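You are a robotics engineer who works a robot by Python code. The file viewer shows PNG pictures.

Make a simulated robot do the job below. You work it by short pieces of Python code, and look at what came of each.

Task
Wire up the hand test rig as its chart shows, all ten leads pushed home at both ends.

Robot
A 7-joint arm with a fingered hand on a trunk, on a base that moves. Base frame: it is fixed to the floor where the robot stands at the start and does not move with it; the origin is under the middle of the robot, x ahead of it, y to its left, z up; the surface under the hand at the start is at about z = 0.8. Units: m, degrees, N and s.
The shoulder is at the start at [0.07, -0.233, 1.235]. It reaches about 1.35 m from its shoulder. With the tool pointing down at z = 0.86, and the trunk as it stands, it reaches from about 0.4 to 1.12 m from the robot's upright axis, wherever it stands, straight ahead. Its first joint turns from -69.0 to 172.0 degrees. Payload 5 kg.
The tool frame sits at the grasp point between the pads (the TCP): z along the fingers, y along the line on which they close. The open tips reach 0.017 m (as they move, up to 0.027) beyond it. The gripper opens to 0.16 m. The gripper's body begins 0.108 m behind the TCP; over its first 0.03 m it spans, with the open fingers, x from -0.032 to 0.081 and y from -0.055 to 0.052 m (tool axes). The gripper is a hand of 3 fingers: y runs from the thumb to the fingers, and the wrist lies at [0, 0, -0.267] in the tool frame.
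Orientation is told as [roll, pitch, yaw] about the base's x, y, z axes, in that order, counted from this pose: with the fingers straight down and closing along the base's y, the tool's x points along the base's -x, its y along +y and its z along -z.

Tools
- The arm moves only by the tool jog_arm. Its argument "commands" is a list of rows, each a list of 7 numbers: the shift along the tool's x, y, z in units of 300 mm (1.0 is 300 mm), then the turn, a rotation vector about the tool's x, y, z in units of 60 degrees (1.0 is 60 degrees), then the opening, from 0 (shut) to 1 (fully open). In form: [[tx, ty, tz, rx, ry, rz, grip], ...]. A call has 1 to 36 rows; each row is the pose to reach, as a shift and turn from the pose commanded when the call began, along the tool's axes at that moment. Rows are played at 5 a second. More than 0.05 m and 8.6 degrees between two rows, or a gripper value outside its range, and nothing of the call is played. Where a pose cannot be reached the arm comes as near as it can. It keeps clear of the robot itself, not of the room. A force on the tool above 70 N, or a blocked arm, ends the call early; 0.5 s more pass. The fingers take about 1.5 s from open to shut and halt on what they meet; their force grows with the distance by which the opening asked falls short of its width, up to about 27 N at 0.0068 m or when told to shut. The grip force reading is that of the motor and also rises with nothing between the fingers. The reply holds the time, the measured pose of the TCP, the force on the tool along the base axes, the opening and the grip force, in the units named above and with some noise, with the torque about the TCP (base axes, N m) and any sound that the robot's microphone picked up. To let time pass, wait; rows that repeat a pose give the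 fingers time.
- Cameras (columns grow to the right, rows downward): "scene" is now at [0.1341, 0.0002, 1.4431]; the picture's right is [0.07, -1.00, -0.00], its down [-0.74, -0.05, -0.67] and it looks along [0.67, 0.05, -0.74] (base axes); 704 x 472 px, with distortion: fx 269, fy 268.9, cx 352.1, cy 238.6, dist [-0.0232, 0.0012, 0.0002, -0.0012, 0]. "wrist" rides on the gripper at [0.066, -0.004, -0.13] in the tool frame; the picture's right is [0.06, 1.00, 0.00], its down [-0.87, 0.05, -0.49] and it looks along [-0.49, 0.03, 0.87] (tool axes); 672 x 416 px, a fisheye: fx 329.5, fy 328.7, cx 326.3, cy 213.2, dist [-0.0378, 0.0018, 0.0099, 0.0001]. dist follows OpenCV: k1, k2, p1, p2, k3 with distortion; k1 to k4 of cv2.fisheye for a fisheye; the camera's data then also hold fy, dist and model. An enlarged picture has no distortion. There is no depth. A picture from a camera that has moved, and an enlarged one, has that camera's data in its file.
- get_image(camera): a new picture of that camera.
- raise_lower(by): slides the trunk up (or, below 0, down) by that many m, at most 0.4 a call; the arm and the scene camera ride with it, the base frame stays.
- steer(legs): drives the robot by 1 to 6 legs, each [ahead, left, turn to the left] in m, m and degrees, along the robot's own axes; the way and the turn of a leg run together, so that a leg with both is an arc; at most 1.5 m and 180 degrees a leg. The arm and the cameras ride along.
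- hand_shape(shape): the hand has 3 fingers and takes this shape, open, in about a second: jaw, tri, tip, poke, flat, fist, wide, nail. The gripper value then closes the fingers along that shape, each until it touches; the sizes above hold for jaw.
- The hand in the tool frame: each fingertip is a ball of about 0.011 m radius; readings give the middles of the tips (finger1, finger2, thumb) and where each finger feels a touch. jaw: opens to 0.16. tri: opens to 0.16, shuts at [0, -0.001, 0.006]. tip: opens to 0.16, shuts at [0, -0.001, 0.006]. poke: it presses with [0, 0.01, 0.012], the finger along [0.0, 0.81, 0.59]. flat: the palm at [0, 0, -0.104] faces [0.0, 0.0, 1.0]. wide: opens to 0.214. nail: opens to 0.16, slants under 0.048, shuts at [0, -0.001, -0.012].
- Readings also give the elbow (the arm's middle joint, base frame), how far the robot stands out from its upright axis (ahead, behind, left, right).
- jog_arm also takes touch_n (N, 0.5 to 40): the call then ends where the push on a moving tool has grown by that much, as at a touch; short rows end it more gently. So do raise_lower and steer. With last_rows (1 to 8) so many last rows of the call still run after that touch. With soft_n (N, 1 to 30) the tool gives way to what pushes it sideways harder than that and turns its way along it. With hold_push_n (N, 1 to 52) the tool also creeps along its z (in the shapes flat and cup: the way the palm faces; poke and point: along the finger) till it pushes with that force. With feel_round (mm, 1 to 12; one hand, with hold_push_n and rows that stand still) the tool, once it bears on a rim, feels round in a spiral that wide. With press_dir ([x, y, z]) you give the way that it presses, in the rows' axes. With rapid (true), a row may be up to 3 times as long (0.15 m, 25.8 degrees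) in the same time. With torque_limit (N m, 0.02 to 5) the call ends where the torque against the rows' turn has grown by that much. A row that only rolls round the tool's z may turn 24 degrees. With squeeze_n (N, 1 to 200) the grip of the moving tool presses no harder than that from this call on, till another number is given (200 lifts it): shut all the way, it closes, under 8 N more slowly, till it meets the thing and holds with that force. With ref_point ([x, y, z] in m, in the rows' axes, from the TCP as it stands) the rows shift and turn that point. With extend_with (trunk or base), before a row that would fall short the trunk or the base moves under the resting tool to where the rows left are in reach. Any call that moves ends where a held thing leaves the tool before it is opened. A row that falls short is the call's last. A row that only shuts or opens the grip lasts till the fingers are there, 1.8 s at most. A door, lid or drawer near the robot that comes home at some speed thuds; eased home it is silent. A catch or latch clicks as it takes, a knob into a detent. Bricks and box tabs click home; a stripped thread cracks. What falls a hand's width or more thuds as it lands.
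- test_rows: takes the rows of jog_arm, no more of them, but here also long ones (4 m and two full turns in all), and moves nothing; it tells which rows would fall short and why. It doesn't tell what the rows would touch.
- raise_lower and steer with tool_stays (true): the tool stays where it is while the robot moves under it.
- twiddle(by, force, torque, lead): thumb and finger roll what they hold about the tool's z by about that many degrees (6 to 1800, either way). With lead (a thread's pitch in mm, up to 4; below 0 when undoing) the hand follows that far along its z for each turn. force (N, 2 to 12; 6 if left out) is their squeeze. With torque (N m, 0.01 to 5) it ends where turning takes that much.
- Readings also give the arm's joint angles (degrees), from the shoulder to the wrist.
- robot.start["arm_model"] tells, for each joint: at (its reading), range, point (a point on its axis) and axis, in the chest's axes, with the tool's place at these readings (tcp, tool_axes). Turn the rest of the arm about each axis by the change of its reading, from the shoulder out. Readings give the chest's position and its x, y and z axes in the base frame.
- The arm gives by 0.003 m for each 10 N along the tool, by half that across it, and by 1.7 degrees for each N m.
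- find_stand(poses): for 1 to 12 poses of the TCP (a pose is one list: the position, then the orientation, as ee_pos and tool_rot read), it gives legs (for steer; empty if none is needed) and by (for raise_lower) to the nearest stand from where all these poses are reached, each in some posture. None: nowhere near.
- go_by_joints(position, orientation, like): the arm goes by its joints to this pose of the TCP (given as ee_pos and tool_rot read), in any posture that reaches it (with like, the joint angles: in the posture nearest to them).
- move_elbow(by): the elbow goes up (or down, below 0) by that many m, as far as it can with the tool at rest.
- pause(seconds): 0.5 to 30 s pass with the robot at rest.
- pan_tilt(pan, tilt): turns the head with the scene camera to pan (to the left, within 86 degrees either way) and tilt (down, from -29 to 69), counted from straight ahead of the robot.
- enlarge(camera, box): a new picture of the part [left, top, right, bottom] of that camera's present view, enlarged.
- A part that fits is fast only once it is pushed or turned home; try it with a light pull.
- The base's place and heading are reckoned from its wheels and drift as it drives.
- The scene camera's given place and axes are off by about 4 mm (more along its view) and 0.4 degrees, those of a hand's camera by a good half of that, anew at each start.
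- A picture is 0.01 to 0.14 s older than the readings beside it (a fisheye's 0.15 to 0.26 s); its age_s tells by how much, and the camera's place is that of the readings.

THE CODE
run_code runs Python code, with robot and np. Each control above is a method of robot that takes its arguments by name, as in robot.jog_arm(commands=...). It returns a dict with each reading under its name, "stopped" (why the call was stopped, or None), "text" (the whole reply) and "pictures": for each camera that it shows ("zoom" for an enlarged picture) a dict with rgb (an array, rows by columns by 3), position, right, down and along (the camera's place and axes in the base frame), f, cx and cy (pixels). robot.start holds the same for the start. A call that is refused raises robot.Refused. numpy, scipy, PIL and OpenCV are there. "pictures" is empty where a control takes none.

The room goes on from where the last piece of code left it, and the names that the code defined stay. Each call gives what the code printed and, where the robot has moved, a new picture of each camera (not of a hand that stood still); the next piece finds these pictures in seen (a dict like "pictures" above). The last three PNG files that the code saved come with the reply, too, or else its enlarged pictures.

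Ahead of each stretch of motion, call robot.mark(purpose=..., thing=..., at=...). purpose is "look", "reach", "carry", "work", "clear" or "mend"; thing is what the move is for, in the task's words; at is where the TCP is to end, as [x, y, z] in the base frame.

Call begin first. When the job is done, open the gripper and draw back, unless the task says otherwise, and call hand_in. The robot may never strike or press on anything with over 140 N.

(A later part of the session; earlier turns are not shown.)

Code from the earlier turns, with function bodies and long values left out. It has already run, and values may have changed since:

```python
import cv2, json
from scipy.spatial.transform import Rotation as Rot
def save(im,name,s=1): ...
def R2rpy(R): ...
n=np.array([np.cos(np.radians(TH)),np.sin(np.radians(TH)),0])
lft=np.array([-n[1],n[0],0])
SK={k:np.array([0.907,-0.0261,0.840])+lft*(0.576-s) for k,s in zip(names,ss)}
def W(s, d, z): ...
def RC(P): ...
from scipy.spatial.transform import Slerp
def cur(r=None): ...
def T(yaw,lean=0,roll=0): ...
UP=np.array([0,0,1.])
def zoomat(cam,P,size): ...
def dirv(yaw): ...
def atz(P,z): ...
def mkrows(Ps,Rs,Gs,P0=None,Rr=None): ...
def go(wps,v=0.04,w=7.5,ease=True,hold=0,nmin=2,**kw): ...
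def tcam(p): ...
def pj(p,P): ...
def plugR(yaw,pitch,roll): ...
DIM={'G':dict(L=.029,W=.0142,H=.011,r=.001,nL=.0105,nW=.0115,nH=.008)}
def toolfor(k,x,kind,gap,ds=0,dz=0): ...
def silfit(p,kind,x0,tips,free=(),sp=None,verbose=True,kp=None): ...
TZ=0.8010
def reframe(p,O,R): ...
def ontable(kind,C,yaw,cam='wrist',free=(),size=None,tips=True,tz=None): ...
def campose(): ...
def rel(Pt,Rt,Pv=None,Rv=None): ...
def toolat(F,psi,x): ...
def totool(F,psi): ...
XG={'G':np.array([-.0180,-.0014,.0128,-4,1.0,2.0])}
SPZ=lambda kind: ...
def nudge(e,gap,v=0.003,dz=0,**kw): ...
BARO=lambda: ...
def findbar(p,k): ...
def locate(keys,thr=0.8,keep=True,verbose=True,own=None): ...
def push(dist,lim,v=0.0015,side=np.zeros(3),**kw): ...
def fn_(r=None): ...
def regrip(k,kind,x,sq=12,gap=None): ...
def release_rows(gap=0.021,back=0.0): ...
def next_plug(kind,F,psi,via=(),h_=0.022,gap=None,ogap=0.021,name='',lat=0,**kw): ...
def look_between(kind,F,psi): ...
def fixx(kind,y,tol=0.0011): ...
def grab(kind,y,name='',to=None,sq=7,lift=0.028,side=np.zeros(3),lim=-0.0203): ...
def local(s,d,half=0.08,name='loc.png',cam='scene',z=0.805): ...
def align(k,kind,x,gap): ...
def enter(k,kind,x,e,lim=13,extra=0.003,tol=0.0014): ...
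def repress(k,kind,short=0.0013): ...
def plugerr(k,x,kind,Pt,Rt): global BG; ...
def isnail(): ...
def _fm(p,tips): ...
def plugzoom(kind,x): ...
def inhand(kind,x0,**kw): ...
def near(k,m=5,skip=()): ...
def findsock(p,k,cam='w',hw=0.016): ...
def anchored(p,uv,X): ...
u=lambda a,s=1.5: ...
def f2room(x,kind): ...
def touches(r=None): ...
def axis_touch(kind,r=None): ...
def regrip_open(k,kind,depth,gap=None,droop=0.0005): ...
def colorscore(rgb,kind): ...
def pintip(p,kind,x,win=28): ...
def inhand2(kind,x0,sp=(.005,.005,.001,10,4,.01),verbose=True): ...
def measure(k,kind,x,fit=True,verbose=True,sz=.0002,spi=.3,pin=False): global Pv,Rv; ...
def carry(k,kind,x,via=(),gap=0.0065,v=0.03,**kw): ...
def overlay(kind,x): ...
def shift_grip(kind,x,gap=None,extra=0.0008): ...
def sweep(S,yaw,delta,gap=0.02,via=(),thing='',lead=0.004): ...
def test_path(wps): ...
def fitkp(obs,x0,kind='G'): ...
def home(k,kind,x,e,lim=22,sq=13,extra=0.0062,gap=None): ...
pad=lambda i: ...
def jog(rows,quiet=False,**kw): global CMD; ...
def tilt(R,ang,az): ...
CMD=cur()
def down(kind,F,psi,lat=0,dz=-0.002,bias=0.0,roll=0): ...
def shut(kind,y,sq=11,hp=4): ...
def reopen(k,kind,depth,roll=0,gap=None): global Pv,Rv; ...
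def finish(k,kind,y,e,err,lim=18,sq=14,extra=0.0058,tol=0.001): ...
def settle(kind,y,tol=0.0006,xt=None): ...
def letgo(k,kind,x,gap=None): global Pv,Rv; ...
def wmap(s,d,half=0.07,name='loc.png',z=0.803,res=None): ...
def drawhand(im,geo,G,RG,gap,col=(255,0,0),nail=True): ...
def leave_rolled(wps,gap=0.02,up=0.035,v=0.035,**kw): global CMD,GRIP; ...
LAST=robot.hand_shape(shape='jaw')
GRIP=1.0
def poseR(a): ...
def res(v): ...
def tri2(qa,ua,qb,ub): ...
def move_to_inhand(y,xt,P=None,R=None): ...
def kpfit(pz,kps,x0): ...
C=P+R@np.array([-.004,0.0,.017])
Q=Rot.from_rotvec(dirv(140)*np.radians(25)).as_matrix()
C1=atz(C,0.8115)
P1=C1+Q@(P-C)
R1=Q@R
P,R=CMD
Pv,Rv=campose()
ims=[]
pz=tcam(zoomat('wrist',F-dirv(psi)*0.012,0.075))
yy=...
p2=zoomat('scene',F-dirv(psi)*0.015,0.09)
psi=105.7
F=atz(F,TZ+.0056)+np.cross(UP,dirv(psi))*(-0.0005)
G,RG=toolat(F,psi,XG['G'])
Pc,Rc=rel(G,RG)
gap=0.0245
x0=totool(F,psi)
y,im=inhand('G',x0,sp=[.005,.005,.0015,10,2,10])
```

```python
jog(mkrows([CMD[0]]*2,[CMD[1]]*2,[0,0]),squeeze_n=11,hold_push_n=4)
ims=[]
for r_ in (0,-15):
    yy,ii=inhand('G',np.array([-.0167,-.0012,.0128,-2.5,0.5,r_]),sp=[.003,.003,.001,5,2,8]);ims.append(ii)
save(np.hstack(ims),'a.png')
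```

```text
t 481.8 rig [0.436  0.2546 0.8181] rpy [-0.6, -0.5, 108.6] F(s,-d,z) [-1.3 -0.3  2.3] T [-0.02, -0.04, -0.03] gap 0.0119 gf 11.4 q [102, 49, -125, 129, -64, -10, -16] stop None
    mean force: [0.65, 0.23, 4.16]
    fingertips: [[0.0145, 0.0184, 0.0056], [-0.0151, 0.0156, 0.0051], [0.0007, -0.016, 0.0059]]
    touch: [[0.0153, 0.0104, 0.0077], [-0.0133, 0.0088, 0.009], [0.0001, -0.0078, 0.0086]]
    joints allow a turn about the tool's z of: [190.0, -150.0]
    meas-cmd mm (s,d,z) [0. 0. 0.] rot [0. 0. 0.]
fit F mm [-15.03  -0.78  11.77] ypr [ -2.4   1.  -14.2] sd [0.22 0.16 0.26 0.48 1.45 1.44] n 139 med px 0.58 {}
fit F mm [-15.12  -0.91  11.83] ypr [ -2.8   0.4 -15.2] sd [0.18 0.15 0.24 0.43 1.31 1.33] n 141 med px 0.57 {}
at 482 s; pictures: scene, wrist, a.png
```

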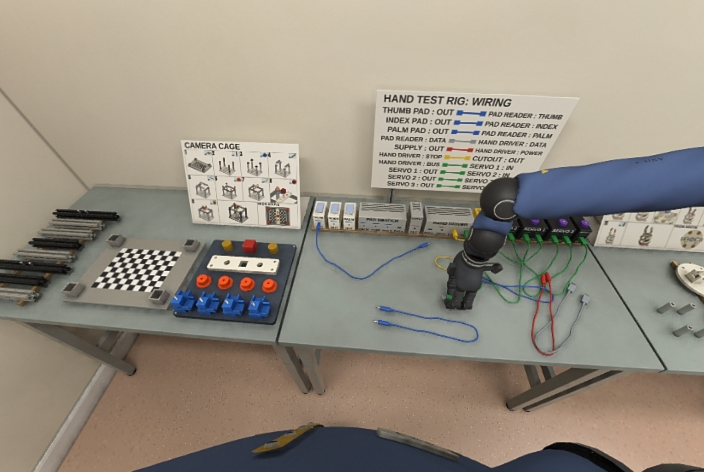

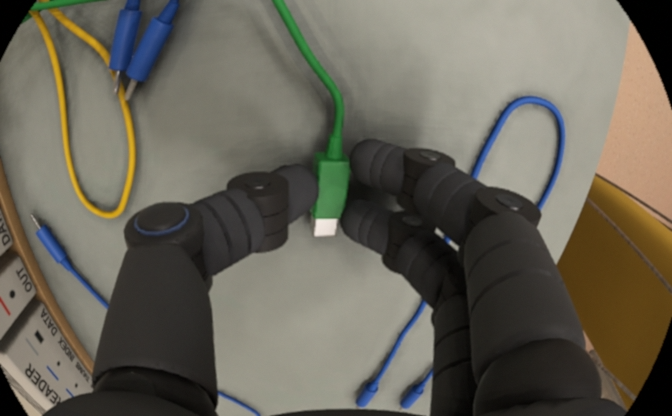

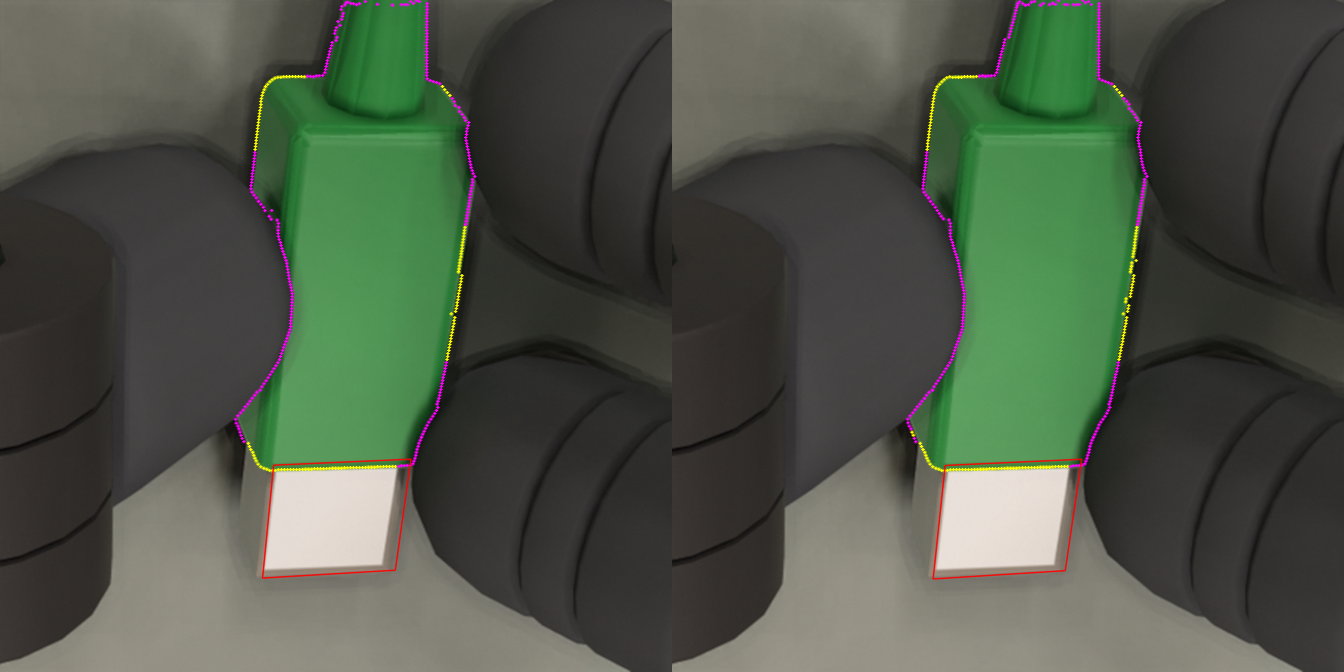

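```python
P,R=CMD;piv=P+R@np.array([0,.018,.018]);Q=Rot.from_rotvec(dirv(106)*np.radians(-6)).as_matrix()
Pc=piv+Q@(P-piv)+R[:,0]*0.0022;Rc=Q@R;Rh=Slerp([0,1],Rot.from_matrix([R,Rc]))(0.5).as_matrix();g=0.0215/.16
jog(mkrows([P+UP*.0012,(P+Pc)/2+UP*.0015,Pc+UP*.0012,Pc+UP*.0008],[R,Rh,Rc,Rc],[g]*4))
y,im=inhand('G',np.array([-.0172,0,.0135,-2.5,0.5,-11]),sp=[.004,.004,.0015,6,2,8]);save(im,'a.png')
```

```text
t 482.9 rig [0.4376 0.2559 0.8204] rpy [-6.6, -0.5, 108.3] F(s,-d,z) [-1.3 -0.4 -0.1] T [0.01, 0.02, -0.02] gap 0.0203 gf 0.1 q [101, 51, -125, 132, -63, -18, -14] stop None
    fingertips: [[0.0154, 0.022, 0.0064], [-0.0147, 0.0208, 0.0067], [-0.0002, -0.0221, 0.0045]]
    joints allow a turn about the tool's z of: [180.0, -160.0]
    meas-cmd mm (s,d,z) [-0.6 -0.6 -0.2] rot [ 0.26  0.08 -0.34]
fit F mm [-15.25  -5.53  13.27] ypr [ -7.6   0.2 -12.7] sd [0.19 0.05 0.26 0.16 0.91 0.68] n 245 med px 0.28 {}
at 483 s; pictures: scene, wrist, a.png
```

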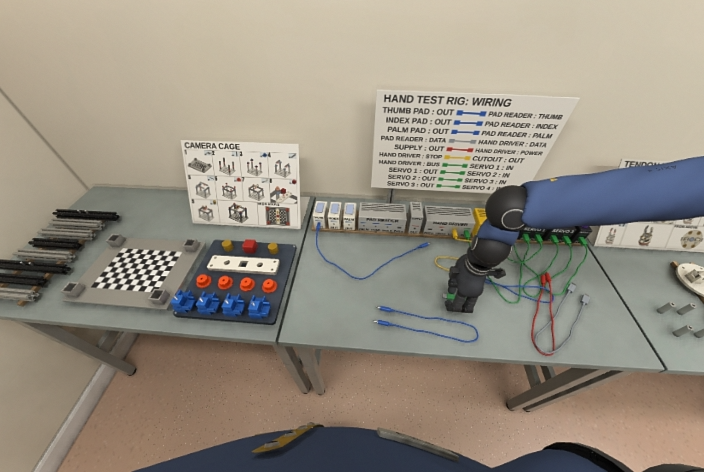

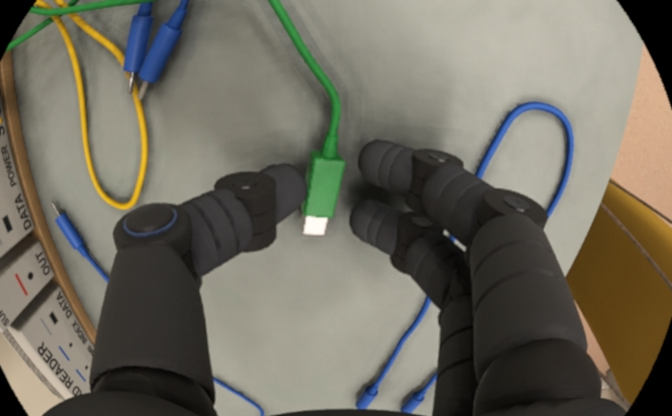

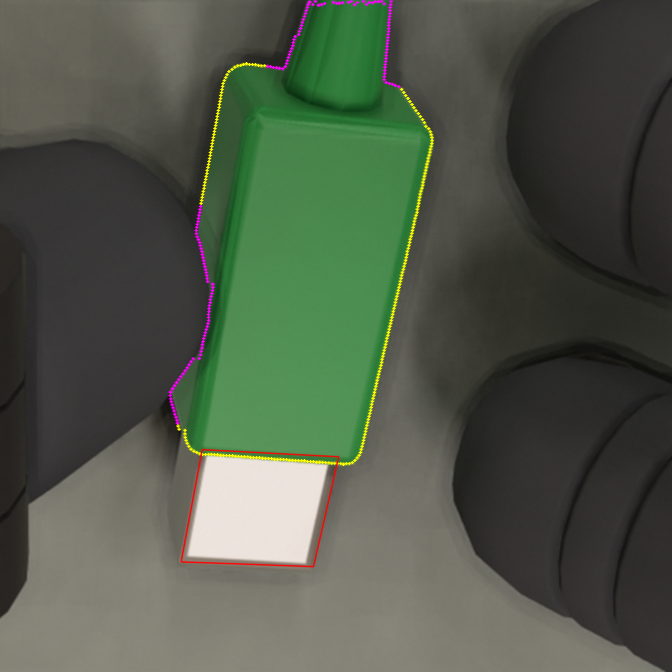

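```python
P,R=CMD;xt=np.array([-.0178,-.002,y[2],-3.5,y[4],y[5]])
Pc,Rc=move_to_inhand(y,xt);Pc[2]=P[2]+0.0004;print(RC(Pc),R2rpy(Rc))
go([(Pc,Rc,None,0.002)],w=3,ease=False,hold=1)
y,im=inhand('G',xt,sp=[.004,.004,.0015,6,2,8]);save(im,'a.png')
```

```text
[0.4405 0.2542 0.821 ] [ -6.5611  -0.6956 104.5634]
t 484.0 rig [0.4415 0.2535 0.8213] rpy [-6.5, -0.7, 104.3] F(s,-d,z) [ 0.1 -0.6 -0.5] T [-0.03, 0.01, 0.02] gap 0.0204 gf 0.1 q [101, 51, -125, 132, -64, -18, -11] stop None
    fingertips: [[0.0148, 0.0209, 0.0055], [-0.0147, 0.0208, 0.0067], [-0.0002, -0.0221, 0.0045]]
    joints allow a turn about the tool's z of: [180.0, -160.0]
    meas-cmd mm (s,d,z) [ 1.  -0.8  0.3] rot [-0.01  0.06 -0.26]
fit F mm [-16.42  -5.86  14.42] ypr [ -6.2   2.2 -13.3] sd [0.19 0.05 0.25 0.16 0.94 0.7 ] n 238 med px 0.28 {}
at 484 s; pictures: scene, wrist, a.png
```

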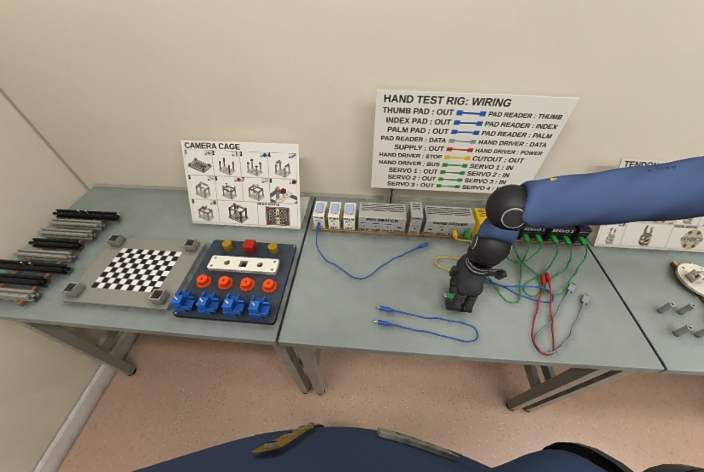

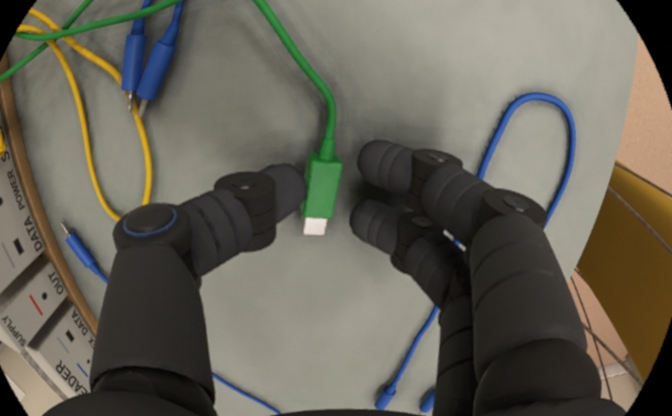

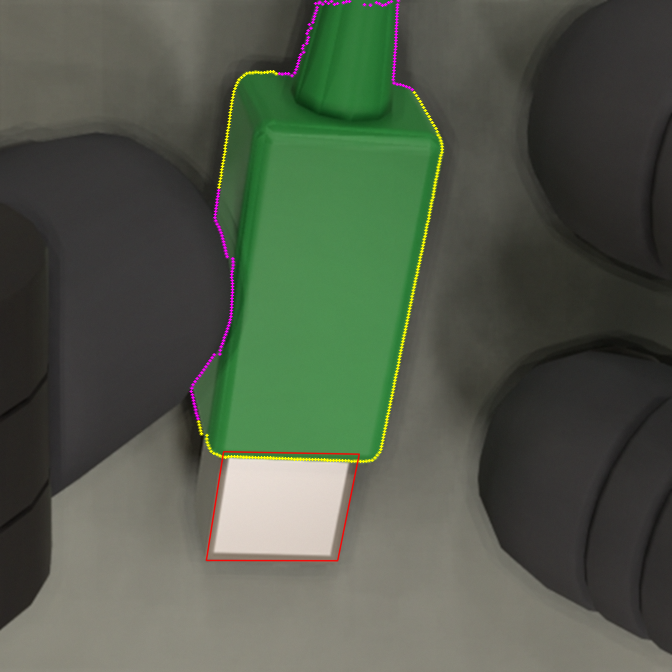

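```python
P,R=CMD;Pc=P+R@np.array([0.0035,-0.004,0]);Pc[2]=P[2]-0.0007
jog(mkrows([Pc]*2,[R]*2,[GRIP]*2))
y,im=inhand('G',y+[-.001,.001,-.0007,0,0,0],sp=[.004,.004,.0015,6,2,8]);save(im,'a.png')
```

```text
t 484.7 rig [0.4445 0.2502 0.8211] rpy [-6.4, -0.7, 104.4] F(s,-d,z) [0.6 0.  1.4] T [0.0, -0.03, 0.04] gap 0.0208 gf 0.0 q [101, 51, -125, 131, -64, -18, -11] stop None
    fingertips: [[0.0148, 0.0209, 0.0055], [-0.0149, 0.0211, 0.0061], [-0.0002, -0.0221, 0.0045]]
    touch: [[0.0213, 0.0192, 0.0178], [-0.0093, 0.0194, 0.0189], -]
    joints allow a turn about the tool's z of: [180.0, -160.0]
    meas-cmd mm (s,d,z) [ 0.3 -0.2  0.8] rot [-0.04  0.16 -0.16]
fit F mm [-17.44  -6.22  14.43] ypr [-9.2  3.3 -8.7] sd [0.2  0.05 0.26 0.17 0.92 0.61] n 243 med px 0.22 {}
at 485 s; pictures: scene, wrist, a.png
```

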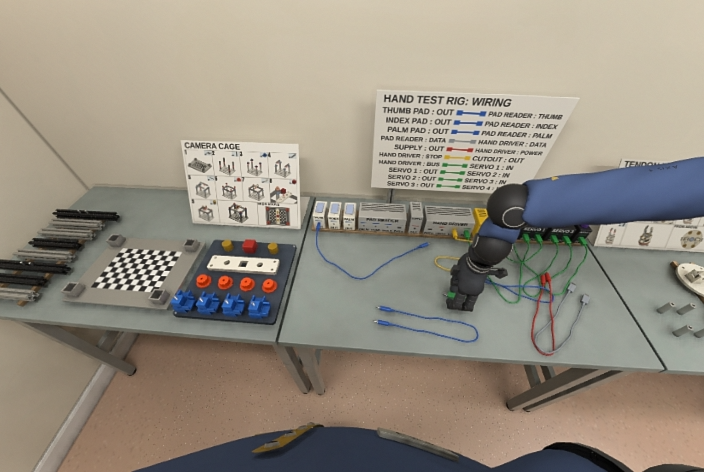

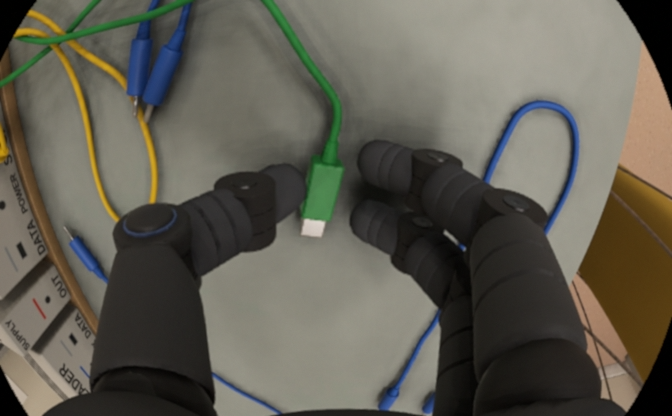

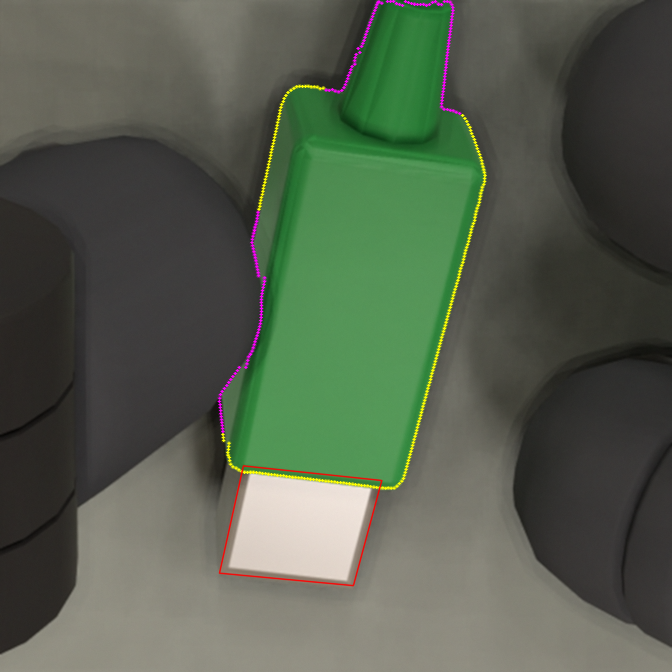

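```python
P,R=CMD;piv=P+R@np.array([0,.019,.018]);Q=Rot.from_rotvec(dirv(104)*np.radians(5.8)).as_matrix();Q=Rot.from_euler('z',-4,degrees=True).as_matrix()@Q
Pc=piv+Q@(P-piv)+R[:,0]*0.0018+UP*0.0006;Rc=Q@R;Rh=Slerp([0,1],Rot.from_matrix([R,Rc]))(0.5).as_matrix()
jog(mkrows([(P+Pc)/2+UP*.0005,Pc,Pc],[Rh,Rc,Rc],[GRIP]*3))
y,im=inhand('G',y+[0,.001,-.0015,3,0,-5],sp=[.004,.004,.0015,6,2,8]);save(im,'a.png')
```

```text
t 485.8 rig [0.4466 0.2491 0.8183] rpy [-0.6, -0.8, 100.3] F(s,-d,z) [-0.   0.6  1.5] T [0.04, 0.0, 0.01] gap 0.0211 gf 0.0 q [102, 50, -125, 128, -64, -10, -9] stop None
    fingertips: [[0.0148, 0.0209, 0.0055], [-0.0149, 0.0211, 0.0061], [-0.0002, -0.0221, 0.0045]]
    touch: [[0.0201, 0.0193, 0.0172], [-0.0093, 0.0198, 0.0194], -]
    joints allow a turn about the tool's z of: [180.0, -160.0]
    meas-cmd mm (s,d,z) [-0.8  0.4 -0.8] rot [ 0.02  0.17 -0.19]
fit F mm [-20.41  -5.87  11.99] ypr [ -6.3   2.3 -16.5] sd [0.2  0.04 0.27 0.12 0.72 0.61] n 237 med px 0.34 {}
at 486 s; pictures: scene, wrist, a.png
```

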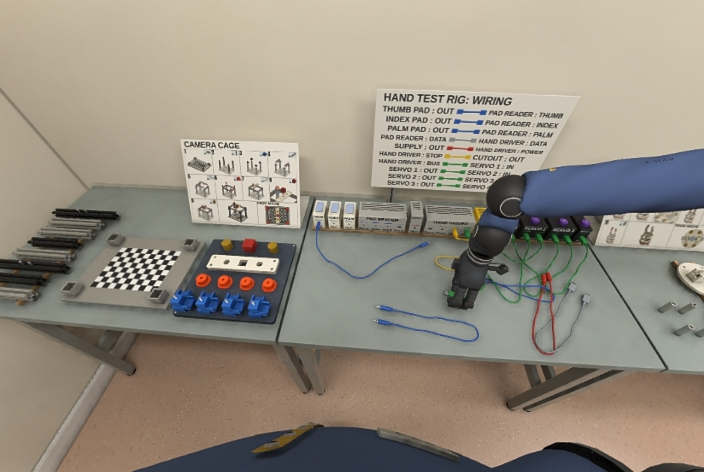

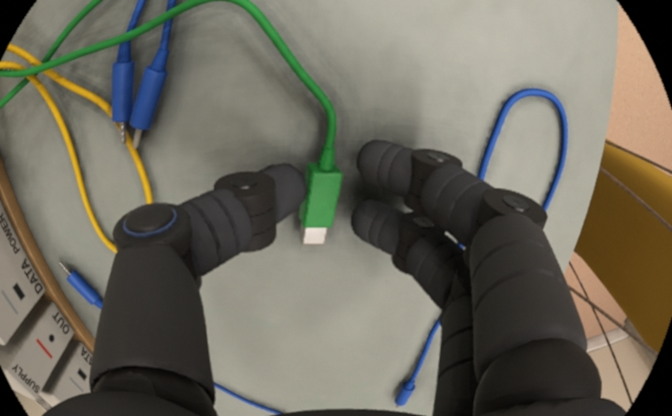

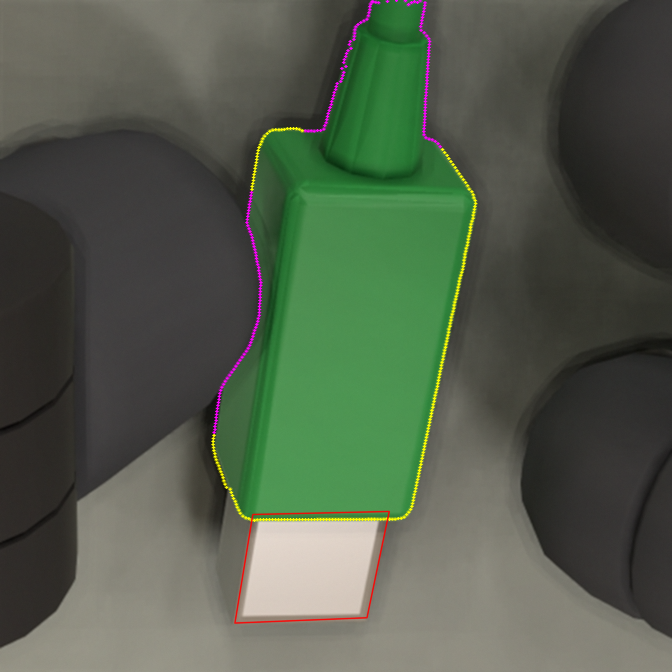

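```python
e_=cur()[0]-CMD[0];R=CMD[1];et=R.T@e_;d=np.array([y[0]+et[0]+0.0176,-0.003+et[1],0]);print(d)
jog(mkrows([CMD[0]+R@d+UP*.0004]*2,[R]*2,[GRIP]*2),quiet=True)
y1,i0=inhand('G',y-np.r_[d,0,0,0],sp=[.004,.004,.001,6,2,8])
if -0.0188<y1[0]+(R.T@(cur()[0]-CMD[0]))[0]<-0.0165:
    jog(mkrows([CMD[0]]*2,[CMD[1]]*2,[0,0]),squeeze_n=11,hold_push_n=4)
    y3,i1=inhand('G',np.array([-.017,-.001,.012,-2.5,0.5,-13]),sp=[.003,.003,.001,5,2,8]);save(np.hstack([i0,i1]),'a.png')
else: save(i0,'a.png')
```

```text
[-0.0035 -0.0025  0.    ]
fit F mm [-18.06  -4.47  12.66] ypr [ -6.2   2.1 -16.4] sd [0.18 0.04 0.24 0.13 0.73 0.63] n 248 med px 0.30 {}
t 488.1 rig [0.4441 0.2448 0.8178] rpy [-0.6, -0.8, 100.3] F(s,-d,z) [ 1.1 -0.5  5.3] T [-0.03, 0.02, 0.0] gap 0.0124 gf 11.5 q [102, 50, -124, 128, -64, -10, -9] stop None
    mean force: [-0.15, -0.21, 3.5]
    fingertips: [[0.0144, 0.0164, 0.0066], [-0.0155, 0.0151, 0.0062], [-0.0006, -0.0158, 0.0049]]
    touch: [[0.0135, 0.0114, 0.0087], [-0.013, 0.0081, 0.009], [0.0003, -0.0086, 0.0078]]
    joints allow a turn about the tool's z of: [180.0, -160.0]
    meas-cmd mm (s,d,z) [0. 0. 0.] rot [0. 0. 0.]
fit F mm [-17.08  -1.67  11.4 ] ypr [ -4.8   0.9 -16. ] sd [0.23 0.12 0.29 0.38 1.32 1.35] n 121 med px 0.36 {}
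at 488 s; pictures: scene, wrist, a.png
```

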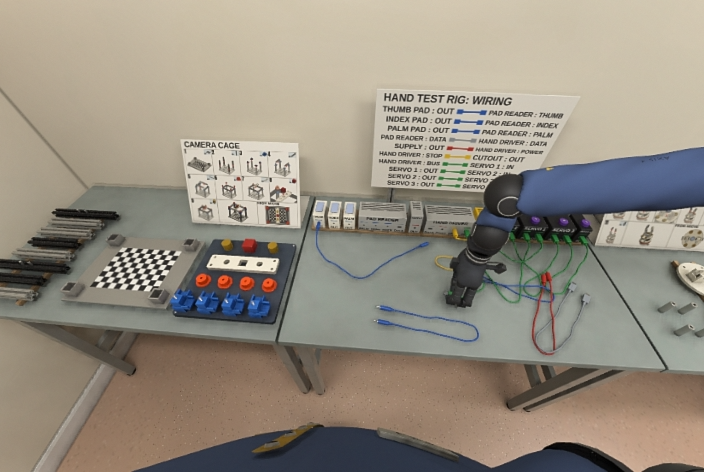

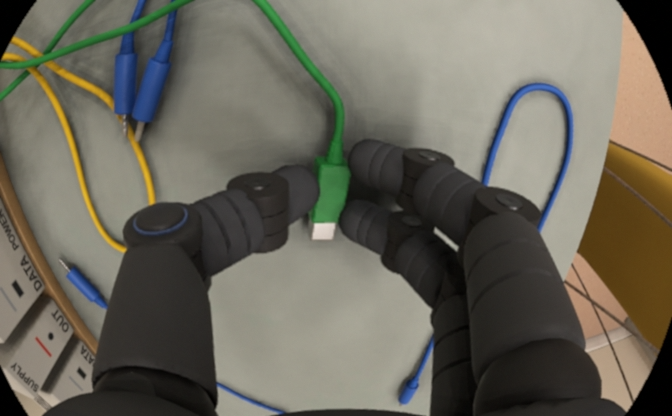

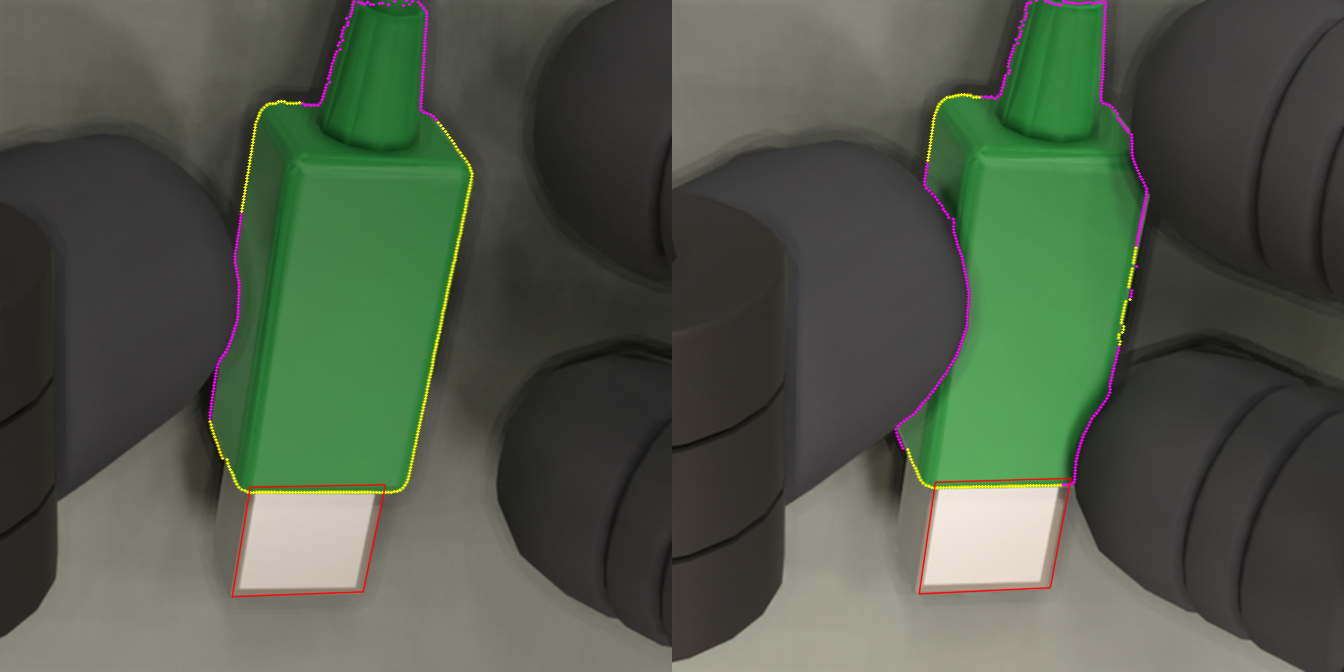

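```python
robot.mark(purpose='carry',thing='green plug to SERVO 2 IN',at=list(SK['s2in']-n*0.035))
P0,R_=CMD
go([(P0+UP*0.006,R_,None,0.002),(P0+UP*0.03-lft*0.012,R_,None,0.008)],ease=False,hold=1)
x,im=inhand('G',y3,sp=[.003,.003,.001,5,2,8]);save(im,'a.png')
```

```text
t 490.1 rig [0.455  0.246  0.8471] rpy [-0.6, -0.8, 100.3] F(s,-d,z) [-0.3  0.1 -0.4] T [0.0, 0.03, -0.01] gap 0.0123 gf 10.7 q [104, 52, -124, 129, -66, -8, -10] stop None
    fingertips: [[0.0144, 0.0164, 0.0066], [-0.0155, 0.0151, 0.0062], [-0.0006, -0.0158, 0.0049]]
    touch: [[0.0124, 0.009, 0.0061], [-0.0144, 0.0069, 0.0074], [-0.0017, -0.0075, 0.0066]]
    joints allow a turn about the tool's z of: [180.0, -160.0]
    meas-cmd mm (s,d,z) [-1.1  1.2 -0.7] rot [ 0. -0.  0.]
fit F mm [-17.29  -1.69  11.74] ypr [ -4.9   0.8 -15.8] sd [0.19 0.07 0.24 0.21 1.04 0.85] n 155 med px 0.18 {}
at 490 s; pictures: scene, wrist, a.png
```

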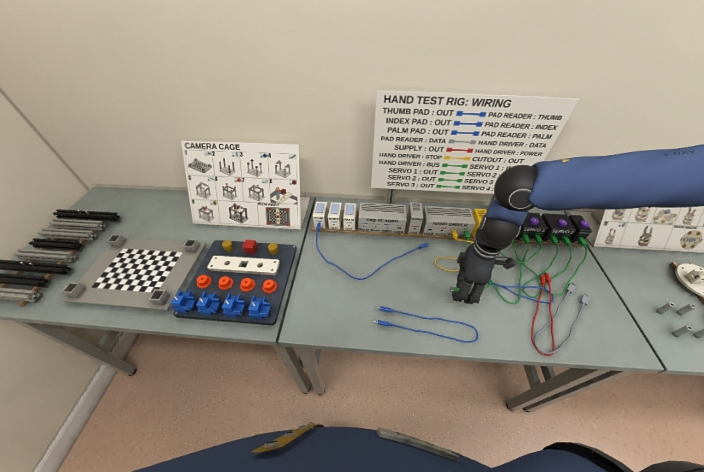

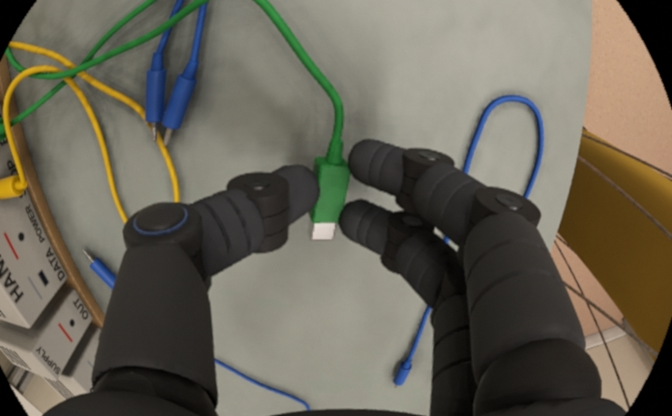

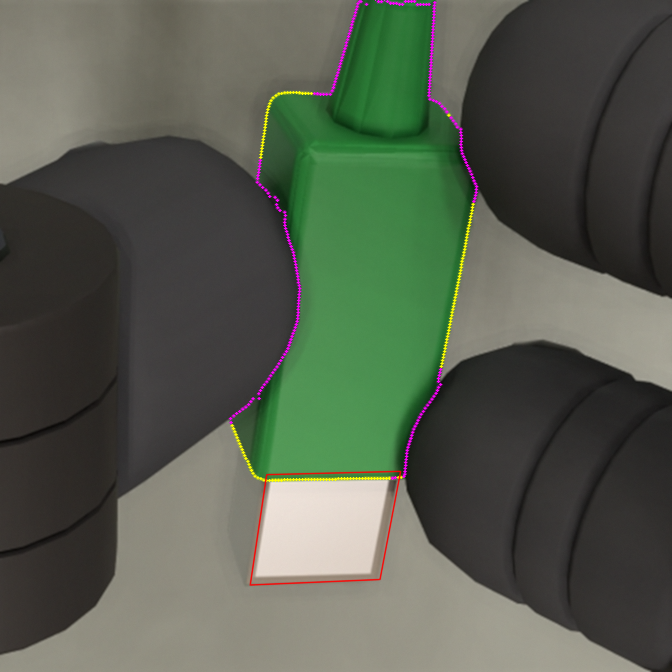

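```python
k='s2in';Pt,Rt=toolfor(k,x,'G',0.0065);Pt,Rt=rel(Pt,Rt);print(RC(Pt),R2rpy(Rt))
go([(W(.53,.305,.862),T(112,0,5),None),(W(.60,.315,.87),T(115,0,10),None),(W(.645,.28,.874),T(95,0,14),None),(W(.655,.19,.882),T(56,0,15),None),(Pt-n*0.020+UP*0.020,Rt,None)],v=0.026,hold=1)
x,im=inhand('G',x,sp=[.003,.003,.0005,5,1,5]);save(im,'a.png')
```

```text
[0.6299 0.0348 0.8505] [15.5793 -2.1206 21.9905]
t 495.3 rig [0.6315 0.0553 0.8709] rpy [15.6, -2.1, 22.0] F(s,-d,z) [-0.1  0.4  0.2] T [-0.01, 0.0, 0.03] gap 0.0124 gf 10.3 q [100, 62, -117, 95, -62, 16, 30] stop None
    fingertips: [[0.0144, 0.0164, 0.0066], [-0.0155, 0.0151, 0.0062], [-0.0006, -0.0158, 0.0049]]
    touch: [[0.0105, 0.0087, 0.0071], [-0.0141, 0.0074, 0.0074], [-0.0012, -0.0073, 0.0075]]
    joints allow a turn about the tool's z of: [140.0, -210.0]
    meas-cmd mm (s,d,z) [1.7 0.5 0.4] rot [0.01 0.03 0.01]
fit F mm [-17.51  -2.09  11.65] ypr [ -6.    0.3 -14.4] sd [0.16 0.08 0.24 0.23 0.84 0.8 ] n 153 med px 0.14 {}
at 495 s; pictures: scene, wrist, a.png
```

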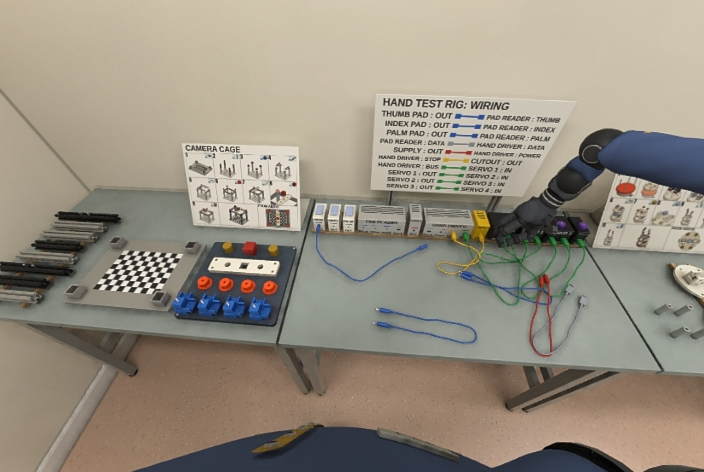

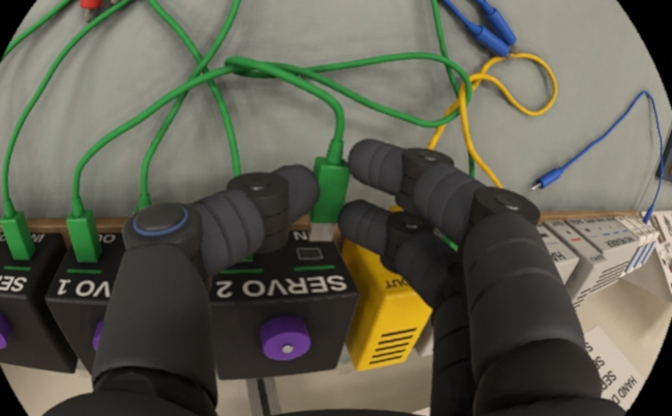

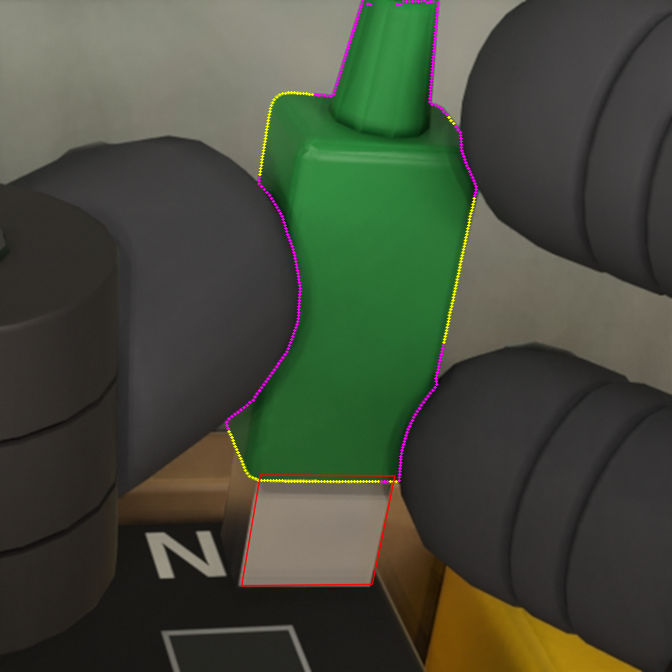

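```python
Pv,Rv=locate([k]+near(k,4,skip=[k]),own=k)
Pt,Rt=toolfor(k,np.r_[x[:5],x[5]+1.0],'G',0.0045);Pt,Rt=rel(Pt,Rt,Pv,Rv)
go([(Pt-n*0.007+UP*0.003,Rt,None,0.006),(Pt,Rt,None,0.003)],ease=False,hold=1,touch_n=3)
x,e,im=measure(k,'G',x,sz=.0004,spi=.6);save(im,'a.png')
```

```text
seen s2in bar:s2in bar:s2out bar:s1out supply bar:supply | shift [ 1.7  0.5 -1.2] res 2.1
t 497.2 rig [0.6272 0.0324 0.851 ] rpy [13.3, -1.7, 23.1] F(s,-d,z) [-0.2 -0.7  0.1] T [0.0, 0.0, 0.02] gap 0.0124 gf 10.4 q [98, 58, -117, 92, -62, 14, 29] stop None
    fingertips: [[0.0144, 0.0164, 0.0066], [-0.0155, 0.0151, 0.0062], [-0.0006, -0.0158, 0.0049]]
    touch: [[0.0105, 0.0094, 0.0072], [-0.0141, 0.0069, 0.0067], [-0.0001, -0.0074, 0.0068]]
    joints allow a turn about the tool's z of: [150.0, -210.0]
    meas-cmd mm (s,d,z) [0.3 0.5 0.8] rot [ 0.08 -0.02  0.12]
  seen bar:s2in bar:s1out ddata bar:ddata supply bar:supply | shift [ 3.1 -1.2  0.5] res 1.6
fit F mm [-17.42  -2.1   11.43] ypr [ -6.    0.2 -14.3] sd [0.13 0.08 0.21 0.23 0.55 0.66] n 149 med px 0.17 {}
nose tip off socket (s,gap,z) mm [-2.05  3.6   1.27] plug ypr [ 0.1 -0.2 -0.8] | body gap if level with socket 13.94
at 497 s; pictures: scene, wrist, a.png
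```

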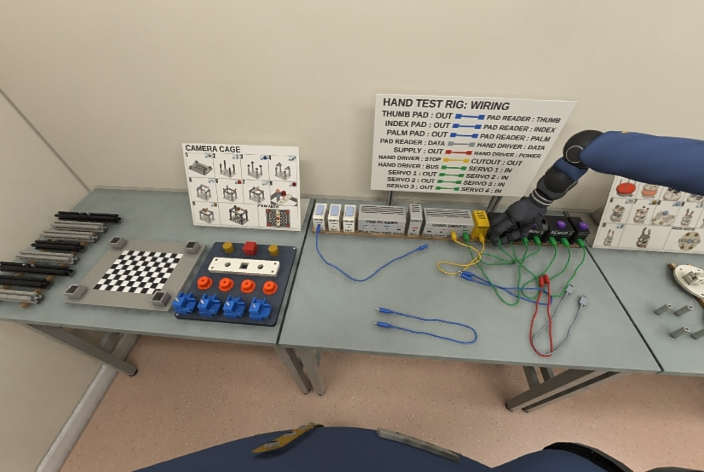

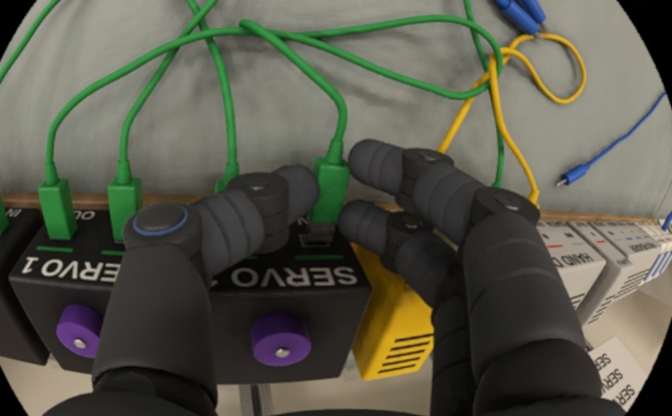

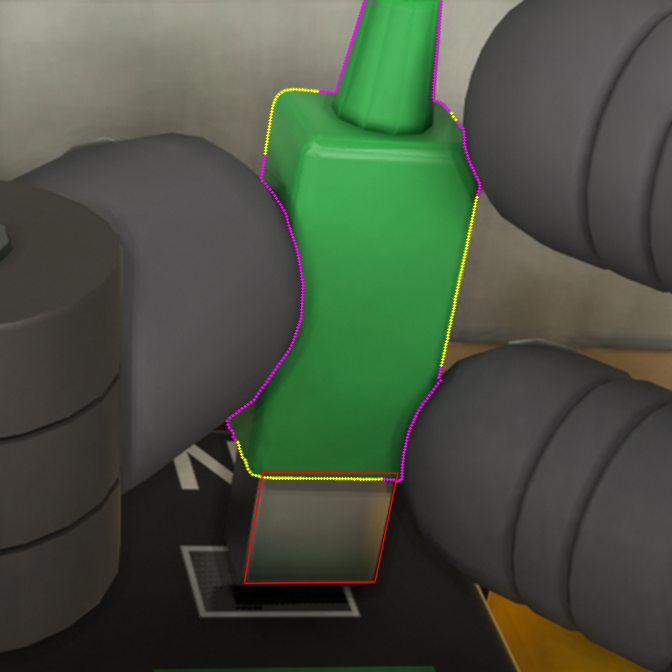

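```python
def mouthview(k,x,kind,size=0.03):
    p=zoomat('wrist',SK[k]-n*0.002,size);q=tcam(p);D=DIM[kind]
    a=np.clip((p['rgb']/255.)**0.55*255*1.1,0,255).astype(np.uint8);b=np.ascontiguousarray(a).copy()
    def poly(Pts,col): cv2.polylines(b,[np.round(pj(q,np.array(Pts))*16).astype(np.int32)],True,col,1,cv2.LINE_AA,4)
    w_,h_=D['nW']/2,D.get('nH',D['nW'])/2
    poly([Rv.T@(SK[k]+lft*i*w_+UP*j*h_-Pv) for i,j in((1,1),(1,-1),(-1,-1),(-1,1))],(255,0,0))
    Rp=plugR(*x[3:6]);poly([x[:3]+Rp@np.array([D['nL'],i*w_,j*h_]) for i,j in((1,1),(1,-1),(-1,-1),(-1,1))],(0,255,255))
    return np.hstack([a,b])
save(mouthview(k,x,'G'),'a.png')
```

```text
at 497 s; pictures: a.png
```

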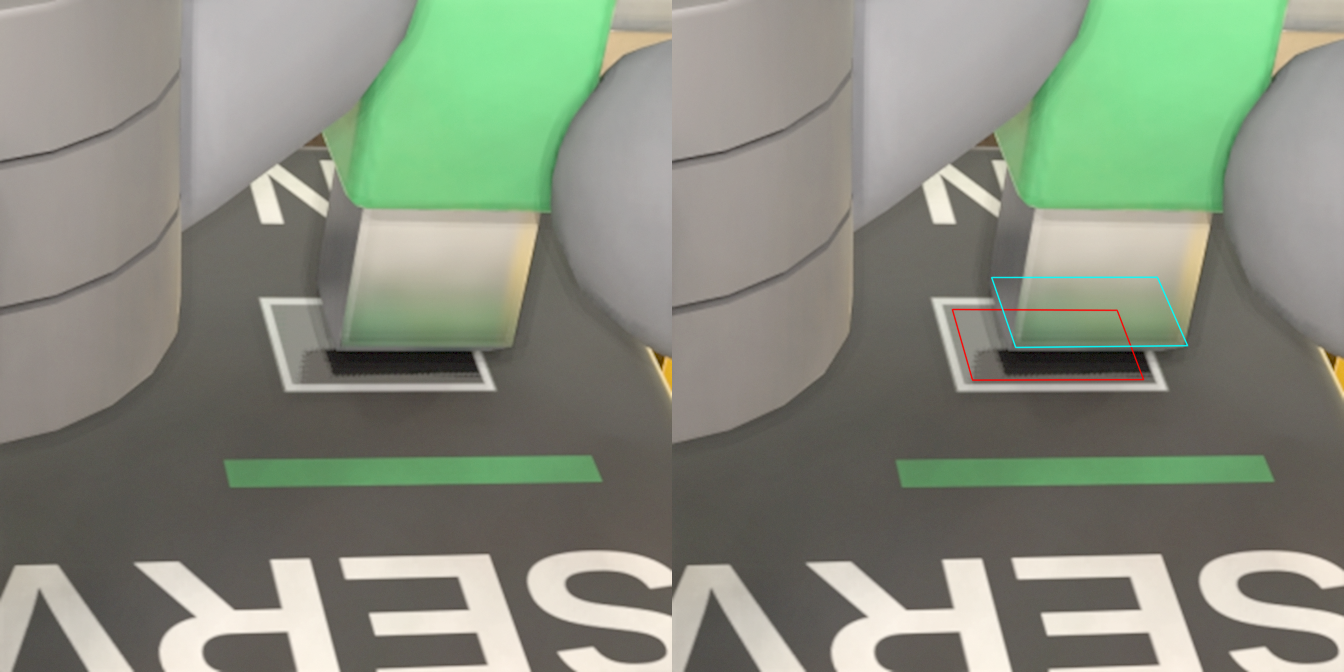

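```python
robot.mark(purpose='work',thing='green plug into SERVO 2 IN',at=list(CMD[0]+n*0.015))
Pc,Rc,ang=align(k,'G',x,0.0016);print((Pc-CMD[0])@np.array([-lft,-n,UP]).T*1000)
go([(Pc-UP*0.0002,Rc,None)],v=0.002,ease=False,hold=1)
x,e,im=measure(k,'G',x,sz=.0004,spi=.6);save(mouthview(k,x,'G'),'a.png')
```

```text
[ 2.0463 -1.9955 -1.2728]
t 498.0 rig [0.6282 0.0296 0.8491] rpy [13.3, -1.7, 23.1] F(s,-d,z) [-1.9 -0.8  2.7] T [-0.02, -0.02, -0.03] gap 0.0124 gf 10.7 q [98, 58, -117, 91, -62, 15, 28] stop None
    fingertips: [[0.0144, 0.0164, 0.0066], [-0.0155, 0.0151, 0.0062], [-0.0006, -0.0158, 0.0049]]
    touch: [[0.0107, 0.0105, 0.0067], [-0.0135, 0.007, 0.0071], [-0.0011, -0.0118, 0.0043]]
    joints allow a turn about the tool's z of: [150.0, -210.0]
    meas-cmd mm (s,d,z) [-0.8 -0.3  0.4] rot [ 0.08 -0.02  0.12]
  seen bar:s2in bar:s1out bar:ddata supply | shift [1.3 1.8 0.7] res 0.9
fit F mm [-17.37  -1.83  11.28] ypr [ -5.7   0.2 -14.6] sd [0.13 0.09 0.21 0.25 0.55 0.66] n 152 med px 0.21 {}
nose tip off socket (s,gap,z) mm [-0.97  1.82 -0.58] plug ypr [ 0.3 -0.2 -1.1] | body gap if level with socket 13.30
at 498 s; pictures: scene, wrist, a.png
```

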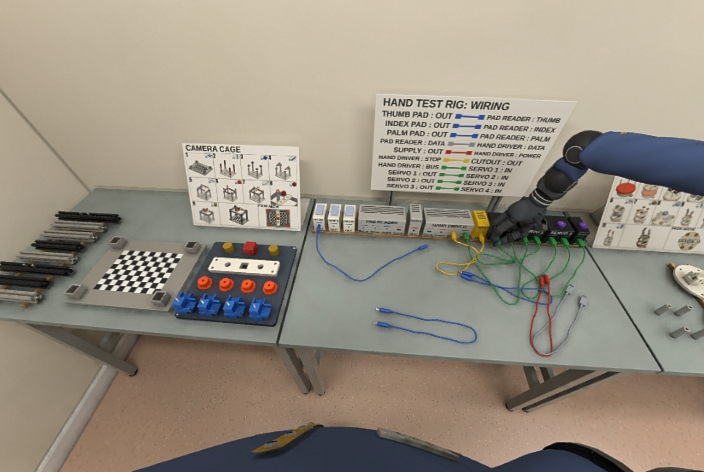

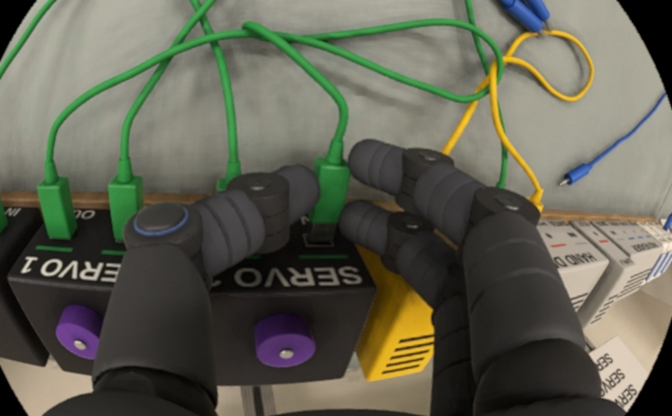

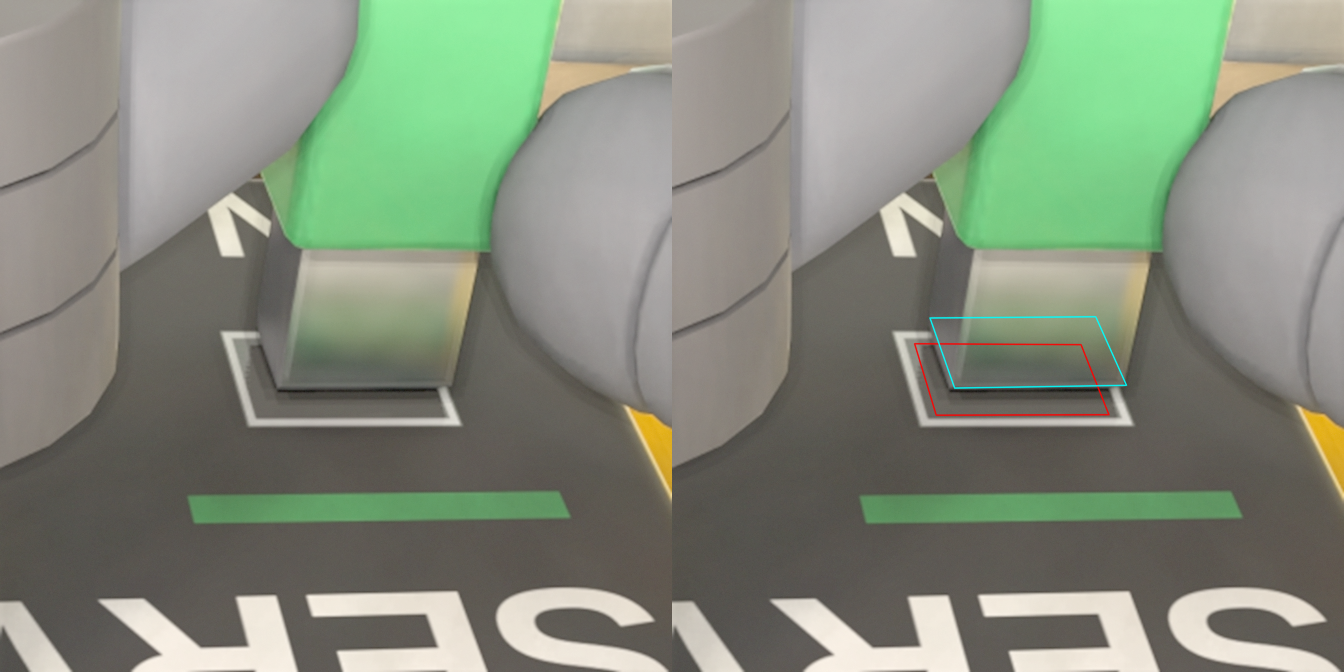

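```python
P,R=CMD;P1=P-lft*0.0011+UP*0.0005
go([(P1,R,None,0.001),(P1+n*0.006,R,None,0.0012)],ease=False,touch_n=4)
x,e,im=measure(k,'G',x,sz=.0004,spi=.6);save(mouthview(k,x,'G'),'a.png')
```

```text
t 500.0 rig [0.6296 0.0284 0.8491] rpy [13.3, -1.7, 23.1] F(s,-d,z) [-1.7 -0.4  1.5] T [-0.07, -0.02, 0.03] gap 0.0125 gf 10.8 q [98, 58, -117, 91, -62, 15, 28] stop stopped in row 7: the force on the tool changed by as much as was asked; the commanded pose now lies on the row's line, as far along as the tool got
    fingertips: [[0.0153, 0.0184, 0.0059], [-0.0143, 0.0164, 0.0063], [-0.0007, -0.015, 0.0042]]
    touch: [[0.0112, 0.0104, 0.0076], [-0.0141, 0.008, 0.0064], [-0.0008, -0.0093, 0.0051]]
    joints allow a turn about the tool's z of: [150.0, -210.0]
    stopped in row 7: the force on the tool changed by as much as was asked; the commanded pose now lies on the row's line, as far along as the tool got
    meas-cmd mm (s,d,z) [-0.3 -0.  -0.1] rot [ 0.08 -0.02  0.12]
  seen bar:s2in bar:s1out ddata bar:ddata supply bar:supply | shift [ 2.5 -0.1 -0.4] res 1.0
fit F mm [-17.49  -1.1   10.94] ypr [ -5.3   0.1 -14.3] sd [0.14 0.1  0.22 0.27 0.55 0.66] n 154 med px 0.28 {}
nose tip off socket (s,gap,z) mm [ 0.07 -0.96  0.06] plug ypr [ 0.8 -0.4 -0.9] | body gap if level with socket 10.16
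at 500 s; pictures: scene, wrist, a.png
```

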